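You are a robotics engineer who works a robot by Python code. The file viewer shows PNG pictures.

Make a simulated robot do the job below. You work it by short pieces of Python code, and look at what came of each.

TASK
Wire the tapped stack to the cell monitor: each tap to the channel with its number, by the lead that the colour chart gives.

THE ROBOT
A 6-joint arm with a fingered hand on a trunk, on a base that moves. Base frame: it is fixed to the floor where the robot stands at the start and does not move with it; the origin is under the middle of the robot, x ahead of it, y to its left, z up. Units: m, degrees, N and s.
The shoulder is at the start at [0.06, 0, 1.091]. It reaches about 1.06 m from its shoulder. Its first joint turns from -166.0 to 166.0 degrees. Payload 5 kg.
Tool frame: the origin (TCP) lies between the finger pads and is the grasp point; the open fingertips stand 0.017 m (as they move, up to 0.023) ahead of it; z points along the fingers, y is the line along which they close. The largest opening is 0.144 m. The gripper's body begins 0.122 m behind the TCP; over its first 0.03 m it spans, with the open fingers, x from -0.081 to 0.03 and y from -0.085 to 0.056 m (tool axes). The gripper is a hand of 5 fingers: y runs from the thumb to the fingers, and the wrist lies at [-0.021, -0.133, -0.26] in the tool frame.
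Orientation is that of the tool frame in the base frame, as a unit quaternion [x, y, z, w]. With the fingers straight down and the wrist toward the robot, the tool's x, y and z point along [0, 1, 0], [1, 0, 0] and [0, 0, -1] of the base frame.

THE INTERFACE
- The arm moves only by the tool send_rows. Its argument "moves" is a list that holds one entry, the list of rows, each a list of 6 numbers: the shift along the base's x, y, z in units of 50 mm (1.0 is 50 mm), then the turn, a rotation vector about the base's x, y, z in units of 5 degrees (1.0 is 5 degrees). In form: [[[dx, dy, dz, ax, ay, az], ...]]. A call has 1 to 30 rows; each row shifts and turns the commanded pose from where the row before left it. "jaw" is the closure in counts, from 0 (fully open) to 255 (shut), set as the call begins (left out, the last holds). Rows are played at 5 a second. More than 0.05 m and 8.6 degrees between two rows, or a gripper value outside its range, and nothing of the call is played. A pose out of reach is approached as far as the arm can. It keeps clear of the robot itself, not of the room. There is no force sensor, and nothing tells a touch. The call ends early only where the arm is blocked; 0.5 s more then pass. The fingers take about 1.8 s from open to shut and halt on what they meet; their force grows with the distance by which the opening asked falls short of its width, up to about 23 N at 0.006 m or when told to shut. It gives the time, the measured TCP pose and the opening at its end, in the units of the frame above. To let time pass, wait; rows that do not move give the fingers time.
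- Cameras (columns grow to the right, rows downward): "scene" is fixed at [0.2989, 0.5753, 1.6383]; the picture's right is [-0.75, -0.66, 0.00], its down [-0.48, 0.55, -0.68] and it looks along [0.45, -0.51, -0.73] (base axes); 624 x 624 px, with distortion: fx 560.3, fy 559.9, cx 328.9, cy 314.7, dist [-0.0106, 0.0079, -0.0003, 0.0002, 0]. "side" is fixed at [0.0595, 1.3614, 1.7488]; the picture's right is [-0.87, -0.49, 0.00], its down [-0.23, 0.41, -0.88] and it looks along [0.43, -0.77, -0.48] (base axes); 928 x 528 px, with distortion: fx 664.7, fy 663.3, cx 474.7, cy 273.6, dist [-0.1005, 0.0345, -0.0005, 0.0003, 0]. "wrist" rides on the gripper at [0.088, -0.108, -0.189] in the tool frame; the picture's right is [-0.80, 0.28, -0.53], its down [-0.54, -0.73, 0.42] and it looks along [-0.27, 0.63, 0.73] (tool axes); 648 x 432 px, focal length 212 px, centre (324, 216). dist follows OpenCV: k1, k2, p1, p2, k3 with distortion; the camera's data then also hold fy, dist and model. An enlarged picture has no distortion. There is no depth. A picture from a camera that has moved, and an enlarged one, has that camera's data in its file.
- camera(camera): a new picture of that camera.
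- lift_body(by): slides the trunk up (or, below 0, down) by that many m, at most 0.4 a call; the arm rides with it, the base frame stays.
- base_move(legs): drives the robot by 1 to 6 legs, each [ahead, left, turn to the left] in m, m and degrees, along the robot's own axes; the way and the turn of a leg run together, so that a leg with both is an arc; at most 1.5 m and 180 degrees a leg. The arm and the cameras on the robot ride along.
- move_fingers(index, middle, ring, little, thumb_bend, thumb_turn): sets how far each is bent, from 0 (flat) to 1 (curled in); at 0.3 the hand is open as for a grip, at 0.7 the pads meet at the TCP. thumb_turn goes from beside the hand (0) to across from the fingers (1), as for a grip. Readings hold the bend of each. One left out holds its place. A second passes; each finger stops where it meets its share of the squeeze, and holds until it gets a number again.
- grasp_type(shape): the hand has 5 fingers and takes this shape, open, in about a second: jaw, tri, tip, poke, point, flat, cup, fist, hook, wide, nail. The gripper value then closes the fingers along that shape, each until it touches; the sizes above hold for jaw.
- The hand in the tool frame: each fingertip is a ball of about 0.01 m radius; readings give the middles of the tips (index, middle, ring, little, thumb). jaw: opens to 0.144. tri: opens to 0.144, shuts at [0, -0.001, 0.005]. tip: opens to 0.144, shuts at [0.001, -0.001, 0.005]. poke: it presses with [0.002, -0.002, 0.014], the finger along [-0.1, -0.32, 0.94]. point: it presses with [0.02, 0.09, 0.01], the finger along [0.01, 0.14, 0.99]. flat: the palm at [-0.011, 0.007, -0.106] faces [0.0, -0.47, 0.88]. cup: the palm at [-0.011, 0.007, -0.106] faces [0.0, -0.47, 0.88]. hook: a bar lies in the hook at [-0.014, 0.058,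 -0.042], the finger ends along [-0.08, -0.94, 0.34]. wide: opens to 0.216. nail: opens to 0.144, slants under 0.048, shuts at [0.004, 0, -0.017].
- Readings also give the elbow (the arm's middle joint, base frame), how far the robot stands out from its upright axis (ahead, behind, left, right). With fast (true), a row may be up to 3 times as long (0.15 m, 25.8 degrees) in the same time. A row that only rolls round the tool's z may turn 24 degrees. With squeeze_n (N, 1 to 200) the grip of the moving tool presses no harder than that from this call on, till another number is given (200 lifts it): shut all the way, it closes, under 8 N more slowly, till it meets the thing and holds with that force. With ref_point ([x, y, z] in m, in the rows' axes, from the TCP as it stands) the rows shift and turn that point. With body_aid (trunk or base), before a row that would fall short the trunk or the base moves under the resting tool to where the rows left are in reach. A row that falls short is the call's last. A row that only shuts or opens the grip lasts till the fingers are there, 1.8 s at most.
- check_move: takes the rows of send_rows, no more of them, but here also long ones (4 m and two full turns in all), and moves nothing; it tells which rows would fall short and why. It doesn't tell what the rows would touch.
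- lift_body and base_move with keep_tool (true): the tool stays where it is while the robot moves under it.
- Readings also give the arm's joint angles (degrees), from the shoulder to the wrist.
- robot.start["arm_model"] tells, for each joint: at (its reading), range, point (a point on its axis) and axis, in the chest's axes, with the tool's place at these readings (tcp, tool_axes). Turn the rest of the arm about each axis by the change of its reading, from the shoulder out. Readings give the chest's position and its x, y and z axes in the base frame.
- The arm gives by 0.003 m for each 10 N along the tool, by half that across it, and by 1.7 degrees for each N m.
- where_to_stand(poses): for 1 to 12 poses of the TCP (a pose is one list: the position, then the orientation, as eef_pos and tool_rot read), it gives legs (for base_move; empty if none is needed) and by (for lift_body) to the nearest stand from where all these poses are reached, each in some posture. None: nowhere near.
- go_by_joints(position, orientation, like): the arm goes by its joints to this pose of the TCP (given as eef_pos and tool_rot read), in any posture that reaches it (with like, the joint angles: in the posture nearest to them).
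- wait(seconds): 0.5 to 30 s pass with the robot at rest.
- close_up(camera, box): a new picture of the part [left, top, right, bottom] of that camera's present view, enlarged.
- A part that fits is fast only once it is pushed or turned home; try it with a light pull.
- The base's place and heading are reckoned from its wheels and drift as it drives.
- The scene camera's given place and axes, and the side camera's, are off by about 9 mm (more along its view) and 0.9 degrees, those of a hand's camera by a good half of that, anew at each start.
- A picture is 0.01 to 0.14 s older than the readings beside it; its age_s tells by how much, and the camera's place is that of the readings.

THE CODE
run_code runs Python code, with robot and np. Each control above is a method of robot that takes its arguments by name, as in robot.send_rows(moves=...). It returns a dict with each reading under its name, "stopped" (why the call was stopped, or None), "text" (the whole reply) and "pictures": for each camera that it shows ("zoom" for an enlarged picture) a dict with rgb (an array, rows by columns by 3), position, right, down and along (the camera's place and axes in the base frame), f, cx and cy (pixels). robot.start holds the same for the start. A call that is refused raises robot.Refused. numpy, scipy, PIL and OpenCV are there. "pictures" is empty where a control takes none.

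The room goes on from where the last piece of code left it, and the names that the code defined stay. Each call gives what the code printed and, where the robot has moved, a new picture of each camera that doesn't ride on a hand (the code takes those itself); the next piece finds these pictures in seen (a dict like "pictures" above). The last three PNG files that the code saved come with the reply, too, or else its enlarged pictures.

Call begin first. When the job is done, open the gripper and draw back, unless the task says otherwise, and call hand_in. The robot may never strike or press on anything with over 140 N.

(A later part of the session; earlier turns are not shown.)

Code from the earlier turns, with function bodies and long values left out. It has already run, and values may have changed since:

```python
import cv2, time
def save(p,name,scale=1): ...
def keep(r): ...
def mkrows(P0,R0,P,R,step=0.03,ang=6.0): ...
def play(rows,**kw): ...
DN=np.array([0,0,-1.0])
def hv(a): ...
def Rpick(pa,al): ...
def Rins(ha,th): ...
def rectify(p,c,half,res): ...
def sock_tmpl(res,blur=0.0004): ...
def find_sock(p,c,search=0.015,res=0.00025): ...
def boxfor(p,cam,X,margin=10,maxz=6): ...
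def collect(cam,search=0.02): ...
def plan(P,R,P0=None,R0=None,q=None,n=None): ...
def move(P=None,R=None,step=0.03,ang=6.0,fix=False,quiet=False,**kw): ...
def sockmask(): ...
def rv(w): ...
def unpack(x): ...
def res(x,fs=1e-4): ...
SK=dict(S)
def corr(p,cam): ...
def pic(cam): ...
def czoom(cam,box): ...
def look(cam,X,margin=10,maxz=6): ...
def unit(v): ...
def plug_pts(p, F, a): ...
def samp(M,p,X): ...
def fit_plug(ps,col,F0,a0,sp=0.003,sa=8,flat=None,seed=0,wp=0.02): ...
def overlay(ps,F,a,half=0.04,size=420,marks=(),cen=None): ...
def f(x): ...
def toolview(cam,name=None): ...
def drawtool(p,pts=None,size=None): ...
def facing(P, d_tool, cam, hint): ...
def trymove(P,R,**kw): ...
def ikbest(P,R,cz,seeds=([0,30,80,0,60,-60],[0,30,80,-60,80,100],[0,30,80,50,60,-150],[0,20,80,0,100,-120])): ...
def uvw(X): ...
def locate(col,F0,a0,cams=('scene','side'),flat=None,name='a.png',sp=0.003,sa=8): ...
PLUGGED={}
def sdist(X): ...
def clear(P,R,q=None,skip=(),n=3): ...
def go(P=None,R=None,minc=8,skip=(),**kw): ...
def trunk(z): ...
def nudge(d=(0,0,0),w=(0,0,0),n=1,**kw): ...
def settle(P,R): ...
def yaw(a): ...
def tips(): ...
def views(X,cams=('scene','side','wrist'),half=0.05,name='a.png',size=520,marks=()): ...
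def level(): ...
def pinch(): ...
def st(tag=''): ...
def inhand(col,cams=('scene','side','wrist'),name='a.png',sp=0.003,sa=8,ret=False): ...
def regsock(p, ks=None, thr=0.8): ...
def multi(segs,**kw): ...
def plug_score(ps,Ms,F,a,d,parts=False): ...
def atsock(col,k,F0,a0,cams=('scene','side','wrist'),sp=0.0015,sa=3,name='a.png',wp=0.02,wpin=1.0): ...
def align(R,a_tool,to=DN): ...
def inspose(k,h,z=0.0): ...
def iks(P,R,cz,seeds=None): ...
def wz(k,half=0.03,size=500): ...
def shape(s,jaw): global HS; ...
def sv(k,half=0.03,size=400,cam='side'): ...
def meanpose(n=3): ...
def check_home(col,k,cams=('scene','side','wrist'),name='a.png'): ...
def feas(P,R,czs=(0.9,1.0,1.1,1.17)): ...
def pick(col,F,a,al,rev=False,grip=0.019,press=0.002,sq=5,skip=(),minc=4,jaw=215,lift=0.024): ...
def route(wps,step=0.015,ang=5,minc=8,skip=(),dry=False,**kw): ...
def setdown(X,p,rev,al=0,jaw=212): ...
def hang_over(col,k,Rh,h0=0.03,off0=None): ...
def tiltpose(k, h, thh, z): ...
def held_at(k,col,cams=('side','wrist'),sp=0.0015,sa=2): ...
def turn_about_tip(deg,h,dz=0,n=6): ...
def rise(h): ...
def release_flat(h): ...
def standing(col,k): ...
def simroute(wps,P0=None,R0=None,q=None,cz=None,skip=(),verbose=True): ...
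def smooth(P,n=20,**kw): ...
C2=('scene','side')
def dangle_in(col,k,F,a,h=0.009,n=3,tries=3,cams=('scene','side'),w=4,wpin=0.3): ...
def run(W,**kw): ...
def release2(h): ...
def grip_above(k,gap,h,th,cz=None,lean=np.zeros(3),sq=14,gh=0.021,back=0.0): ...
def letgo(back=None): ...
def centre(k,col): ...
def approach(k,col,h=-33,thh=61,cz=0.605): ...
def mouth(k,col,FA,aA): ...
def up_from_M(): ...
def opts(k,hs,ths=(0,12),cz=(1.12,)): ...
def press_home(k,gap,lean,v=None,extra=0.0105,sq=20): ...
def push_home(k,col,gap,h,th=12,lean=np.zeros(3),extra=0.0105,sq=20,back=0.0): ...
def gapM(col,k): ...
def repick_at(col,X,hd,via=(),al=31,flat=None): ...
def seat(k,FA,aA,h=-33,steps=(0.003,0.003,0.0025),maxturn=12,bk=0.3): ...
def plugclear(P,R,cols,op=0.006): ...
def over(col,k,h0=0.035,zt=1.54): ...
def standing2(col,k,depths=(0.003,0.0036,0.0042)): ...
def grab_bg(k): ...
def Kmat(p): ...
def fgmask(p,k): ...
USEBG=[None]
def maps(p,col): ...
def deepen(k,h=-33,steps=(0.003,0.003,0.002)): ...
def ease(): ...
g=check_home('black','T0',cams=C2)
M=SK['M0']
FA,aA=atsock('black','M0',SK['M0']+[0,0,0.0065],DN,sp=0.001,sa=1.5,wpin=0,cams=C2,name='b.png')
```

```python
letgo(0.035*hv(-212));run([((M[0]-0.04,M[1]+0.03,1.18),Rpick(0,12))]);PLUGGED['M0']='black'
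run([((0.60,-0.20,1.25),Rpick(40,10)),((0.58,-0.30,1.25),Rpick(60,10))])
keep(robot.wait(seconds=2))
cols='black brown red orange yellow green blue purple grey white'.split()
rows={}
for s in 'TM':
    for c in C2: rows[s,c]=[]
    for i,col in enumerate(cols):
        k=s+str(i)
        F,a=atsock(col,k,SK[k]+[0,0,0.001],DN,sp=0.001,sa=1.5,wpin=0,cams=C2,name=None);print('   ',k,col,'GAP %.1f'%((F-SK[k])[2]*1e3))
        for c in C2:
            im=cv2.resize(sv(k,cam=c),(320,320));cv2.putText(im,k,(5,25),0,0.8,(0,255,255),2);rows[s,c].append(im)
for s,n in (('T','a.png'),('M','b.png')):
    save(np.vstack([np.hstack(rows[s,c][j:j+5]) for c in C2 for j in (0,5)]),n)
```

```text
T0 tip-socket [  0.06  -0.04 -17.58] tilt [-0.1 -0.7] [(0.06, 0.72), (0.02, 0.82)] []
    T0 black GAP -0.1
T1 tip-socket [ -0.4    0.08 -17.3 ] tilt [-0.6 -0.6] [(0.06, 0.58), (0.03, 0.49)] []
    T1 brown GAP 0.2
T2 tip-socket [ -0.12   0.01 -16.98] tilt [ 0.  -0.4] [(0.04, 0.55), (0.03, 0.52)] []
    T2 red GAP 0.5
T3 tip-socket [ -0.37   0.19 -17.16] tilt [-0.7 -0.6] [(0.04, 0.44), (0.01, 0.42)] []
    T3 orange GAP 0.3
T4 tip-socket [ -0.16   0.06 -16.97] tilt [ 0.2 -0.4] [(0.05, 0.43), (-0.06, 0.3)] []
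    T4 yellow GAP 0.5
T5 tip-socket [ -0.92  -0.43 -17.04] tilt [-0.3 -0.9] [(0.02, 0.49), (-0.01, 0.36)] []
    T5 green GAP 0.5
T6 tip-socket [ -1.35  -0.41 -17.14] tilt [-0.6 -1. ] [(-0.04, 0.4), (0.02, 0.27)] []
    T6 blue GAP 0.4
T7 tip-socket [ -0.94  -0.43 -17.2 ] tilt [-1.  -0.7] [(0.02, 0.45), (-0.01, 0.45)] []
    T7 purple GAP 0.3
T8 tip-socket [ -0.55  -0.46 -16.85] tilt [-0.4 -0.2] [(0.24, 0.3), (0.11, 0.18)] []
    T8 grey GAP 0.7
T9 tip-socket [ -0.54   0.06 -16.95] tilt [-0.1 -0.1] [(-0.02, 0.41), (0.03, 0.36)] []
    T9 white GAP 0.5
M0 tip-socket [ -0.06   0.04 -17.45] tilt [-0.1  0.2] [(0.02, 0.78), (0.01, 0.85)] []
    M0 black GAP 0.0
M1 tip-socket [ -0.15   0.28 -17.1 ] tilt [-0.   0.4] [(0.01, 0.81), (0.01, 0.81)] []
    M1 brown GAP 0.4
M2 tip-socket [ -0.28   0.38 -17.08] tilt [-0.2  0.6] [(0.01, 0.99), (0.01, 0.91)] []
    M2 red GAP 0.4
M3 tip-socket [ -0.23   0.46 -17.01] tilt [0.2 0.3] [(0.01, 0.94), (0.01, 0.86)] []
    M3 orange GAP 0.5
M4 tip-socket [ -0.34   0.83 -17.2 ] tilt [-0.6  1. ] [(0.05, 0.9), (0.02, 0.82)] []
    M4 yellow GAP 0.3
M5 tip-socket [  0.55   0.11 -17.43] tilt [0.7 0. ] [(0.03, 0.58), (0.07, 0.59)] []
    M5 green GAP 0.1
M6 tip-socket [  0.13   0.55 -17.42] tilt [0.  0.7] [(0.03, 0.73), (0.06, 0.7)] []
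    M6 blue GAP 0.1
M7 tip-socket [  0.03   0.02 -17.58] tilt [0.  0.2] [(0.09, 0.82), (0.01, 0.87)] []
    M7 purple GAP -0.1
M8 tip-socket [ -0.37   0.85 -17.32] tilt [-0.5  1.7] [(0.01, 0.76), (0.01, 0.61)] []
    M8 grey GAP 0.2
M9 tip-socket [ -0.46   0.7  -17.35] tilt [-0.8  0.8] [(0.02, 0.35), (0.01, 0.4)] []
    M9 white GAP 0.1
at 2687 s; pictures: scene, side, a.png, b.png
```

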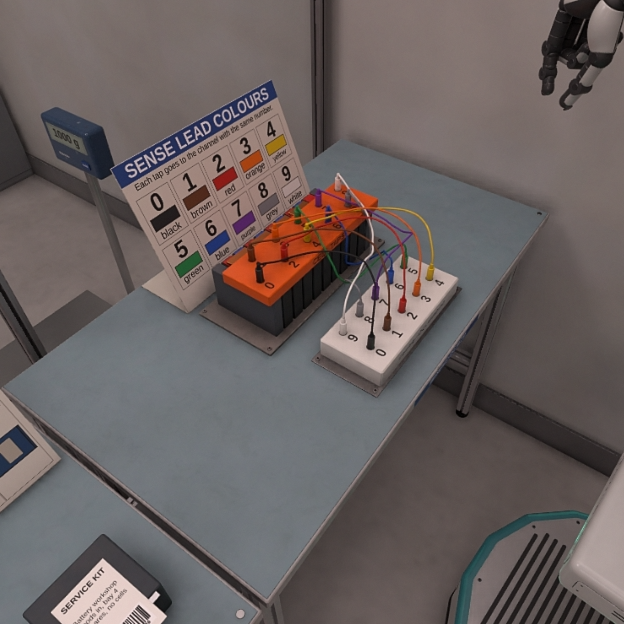

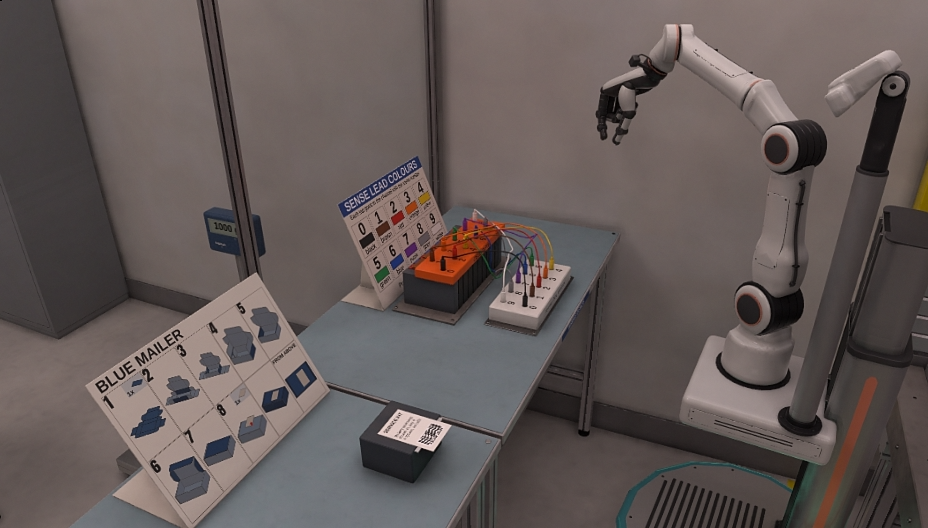

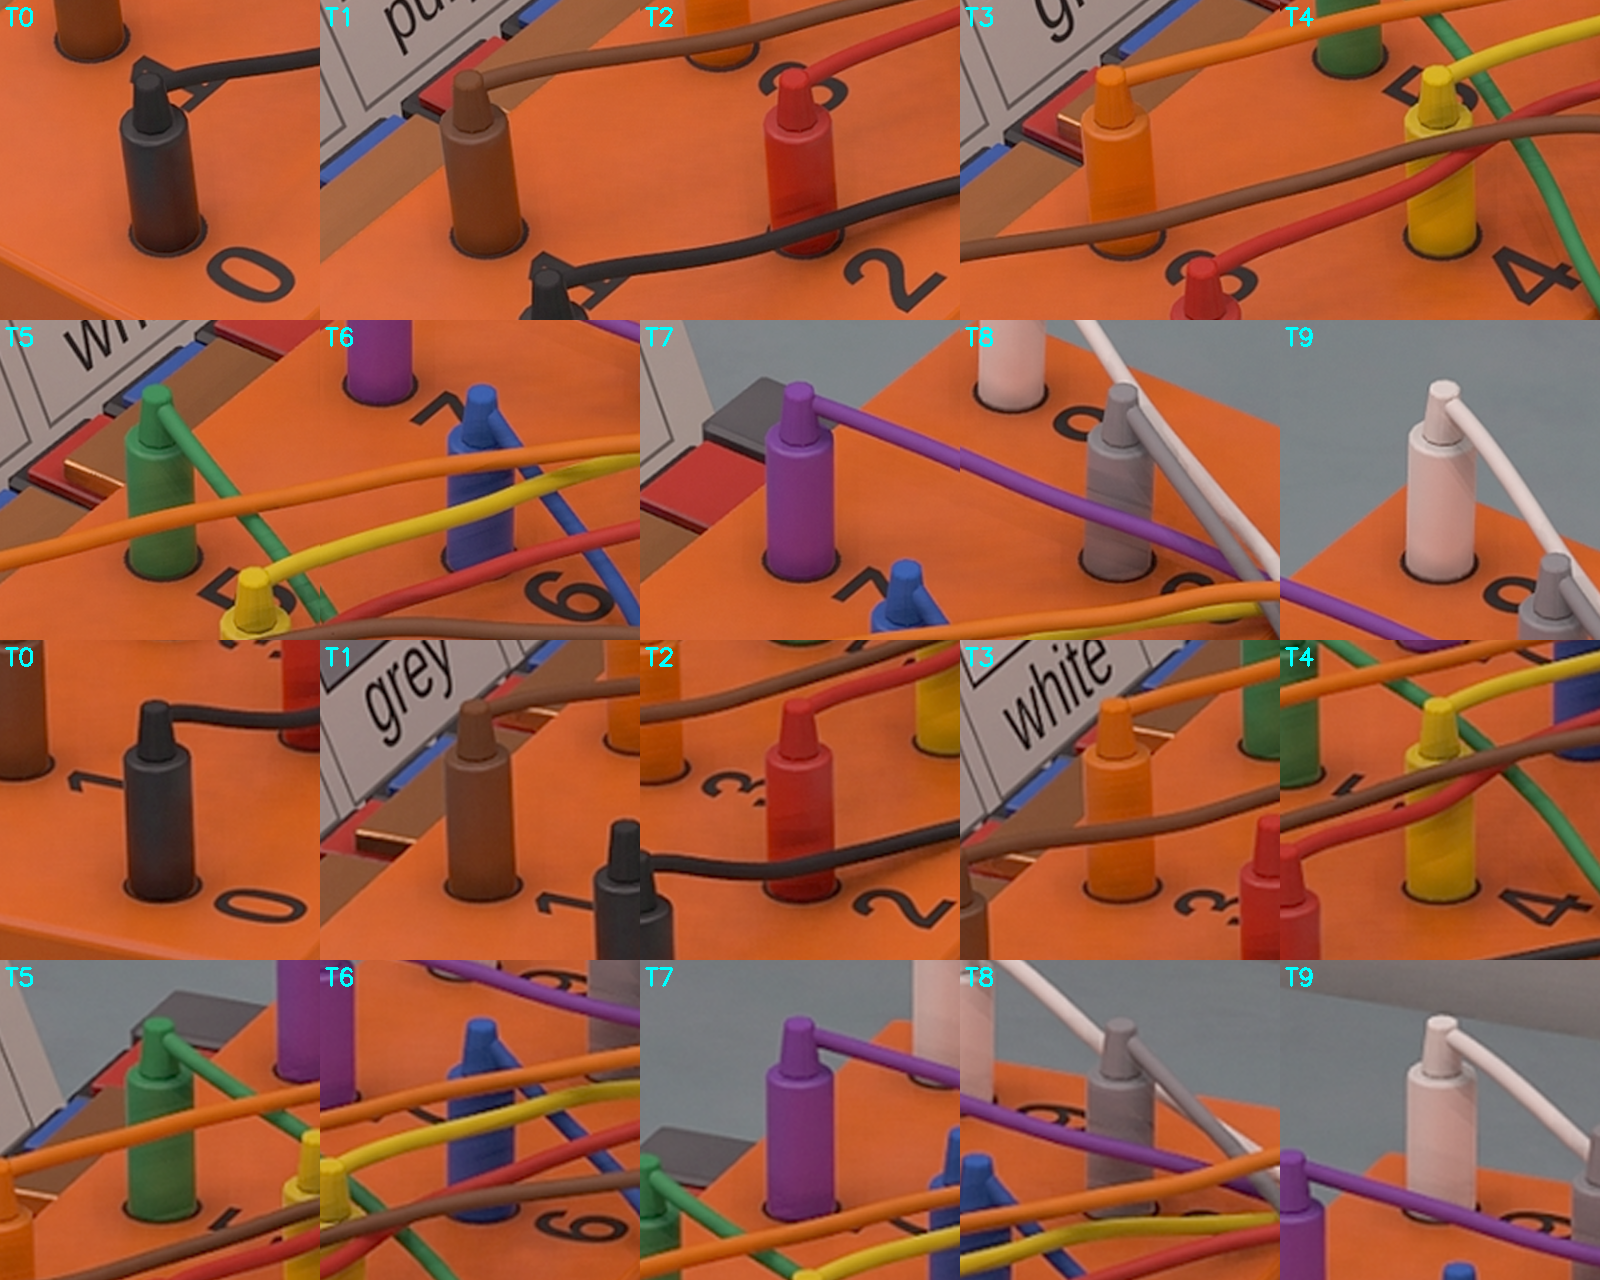

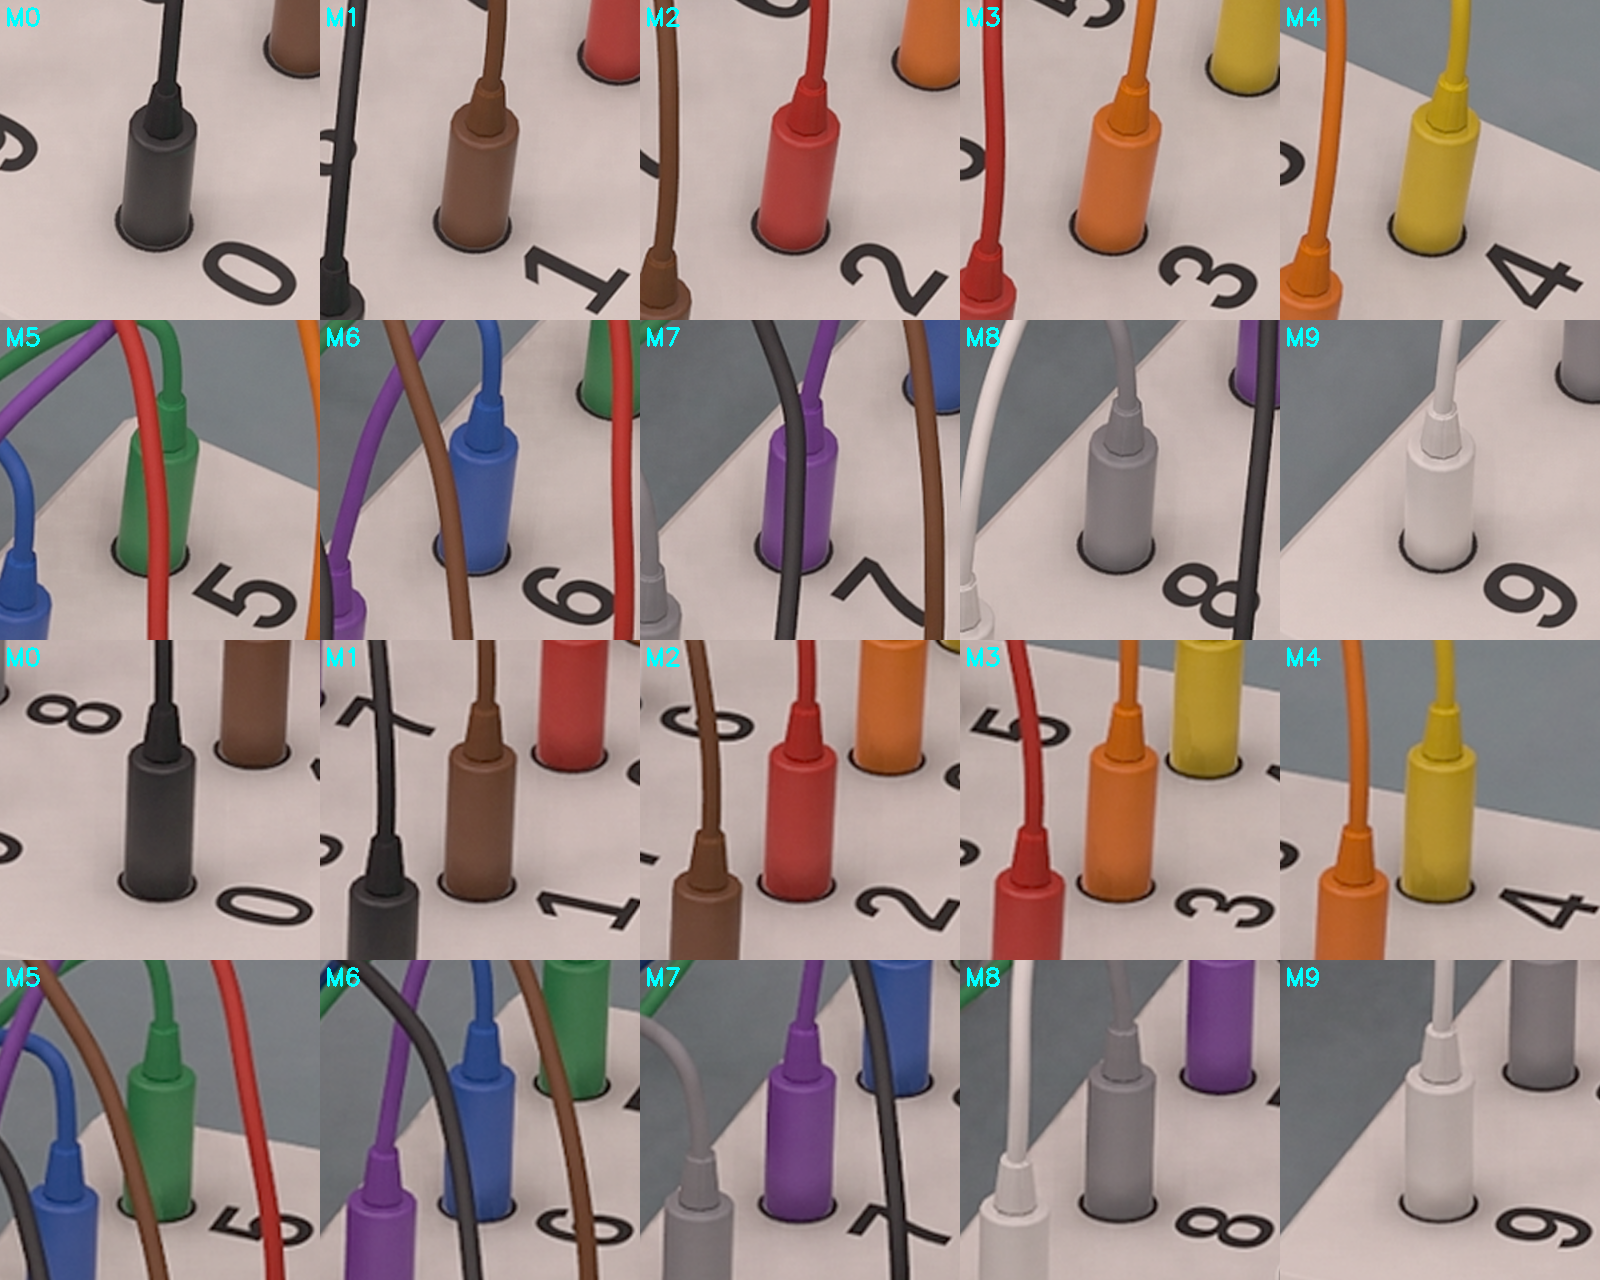

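```python
run([((0.55,-0.25,1.30),Rpick(60,10))]);shape('jaw',0);keep(robot.wait(seconds=3));st()
a0=robot.start['pictures'];n1=robot.camera(camera='scene')['pictures']['scene']['rgb'];n2=robot.camera(camera='side')['pictures']['side']['rgb']
save(np.hstack([a0['scene']['rgb'],n1]),'a.png');save(np.vstack([a0['side']['rgb'],n2]),'b.png')
save(robot.close_up(camera='scene',box=[105,70,475,400])['pictures']['zoom']['rgb'],'c.png')
```

```text
pinch [ 0.5496 -0.2444  1.2981] h 448.0 448.2 w 0.1351 [0.008, 0.0816, 0.0036] [0.0006, -0.0826, 0.0026] cmd-meas [ 2.3 -1.2 -0.4] [-0.1 -0.1  0. ]
at 2696 s; pictures: scene, side, a.png, b.png, c.png
```

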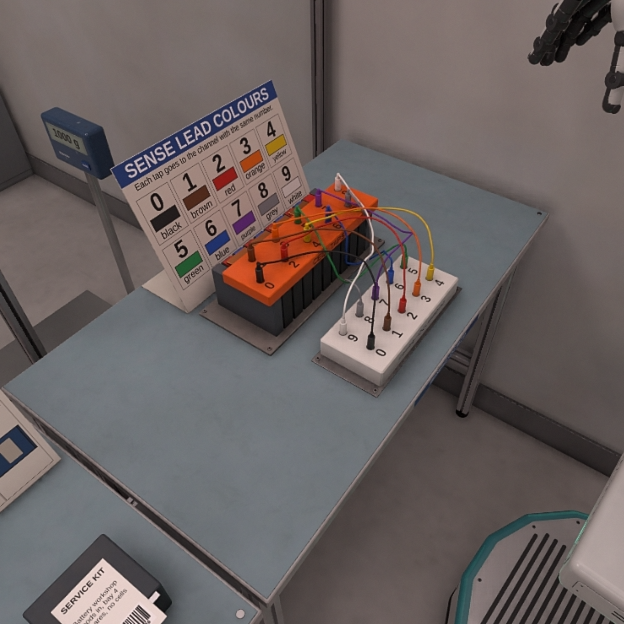

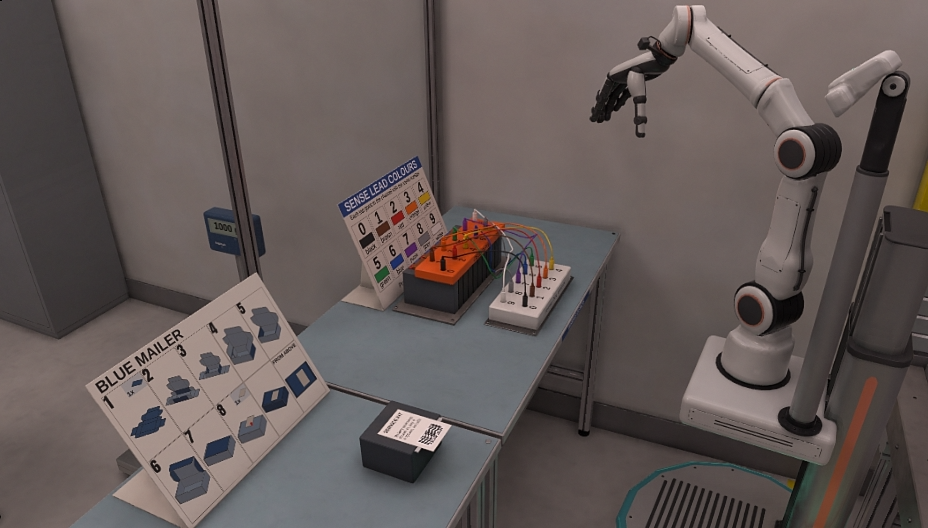

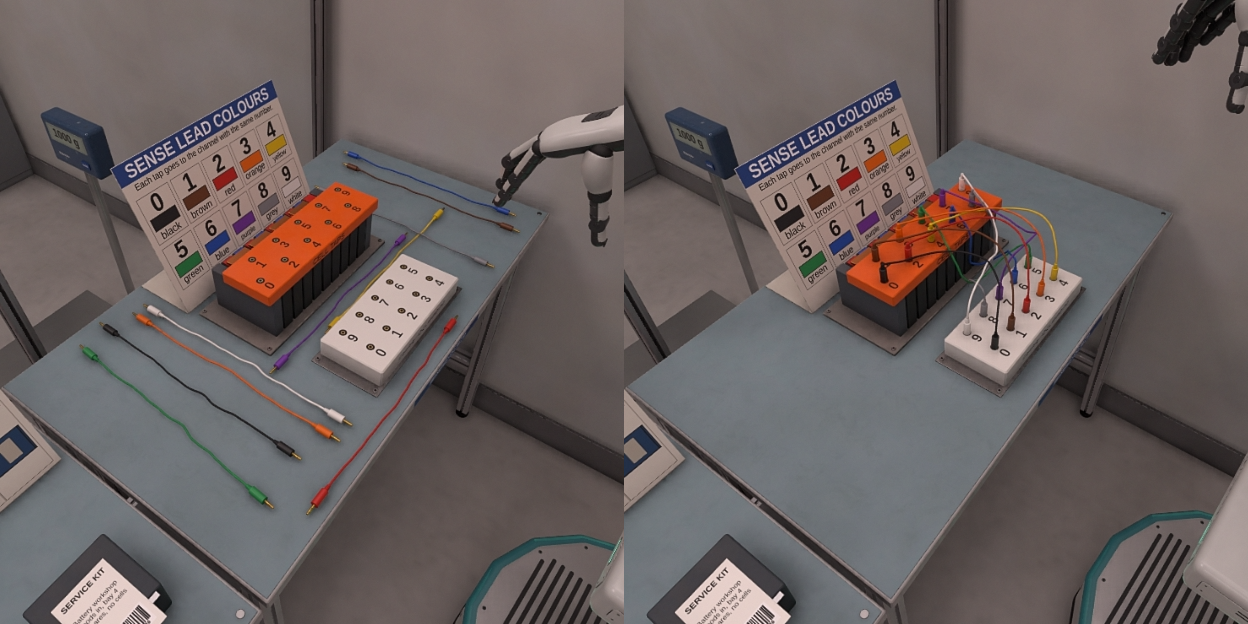

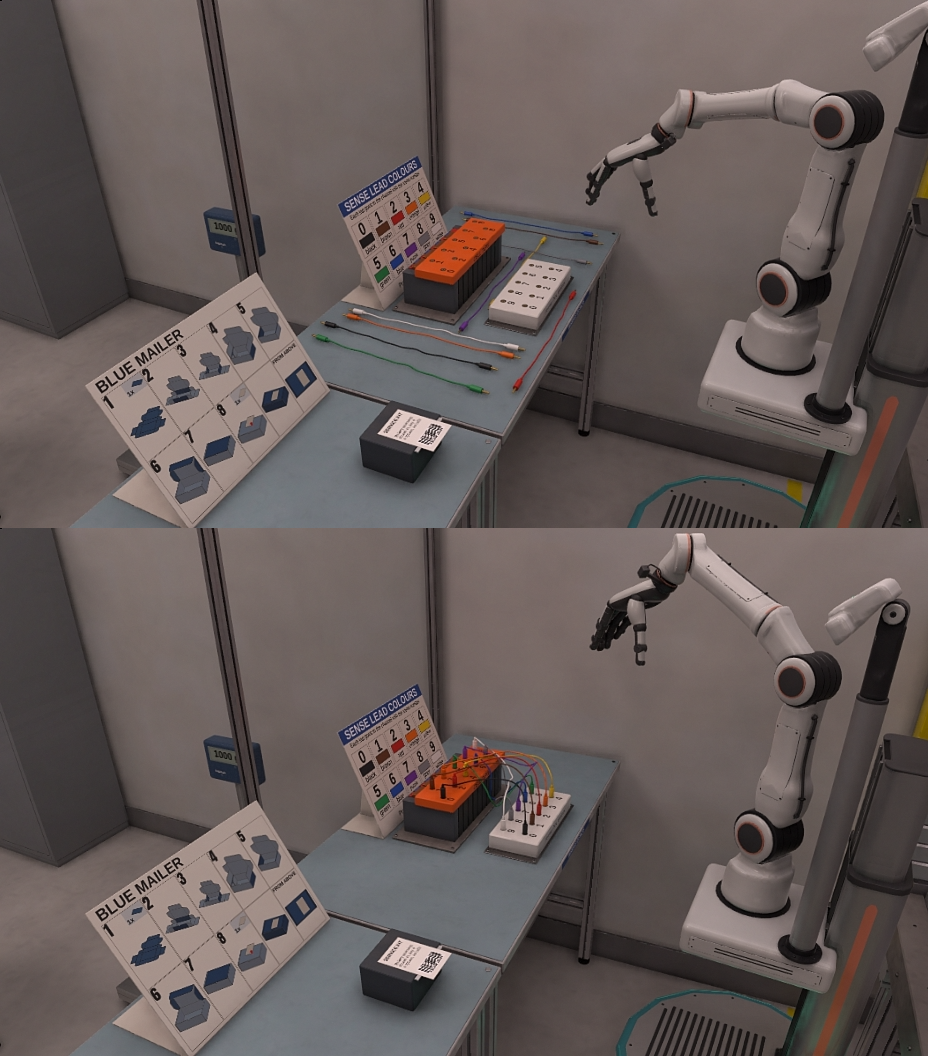

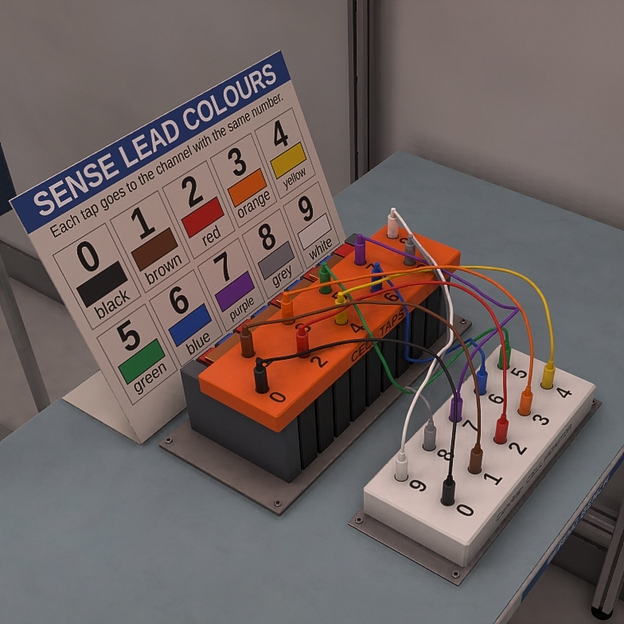

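Request:
hand_in()

```text
Handed in.
```

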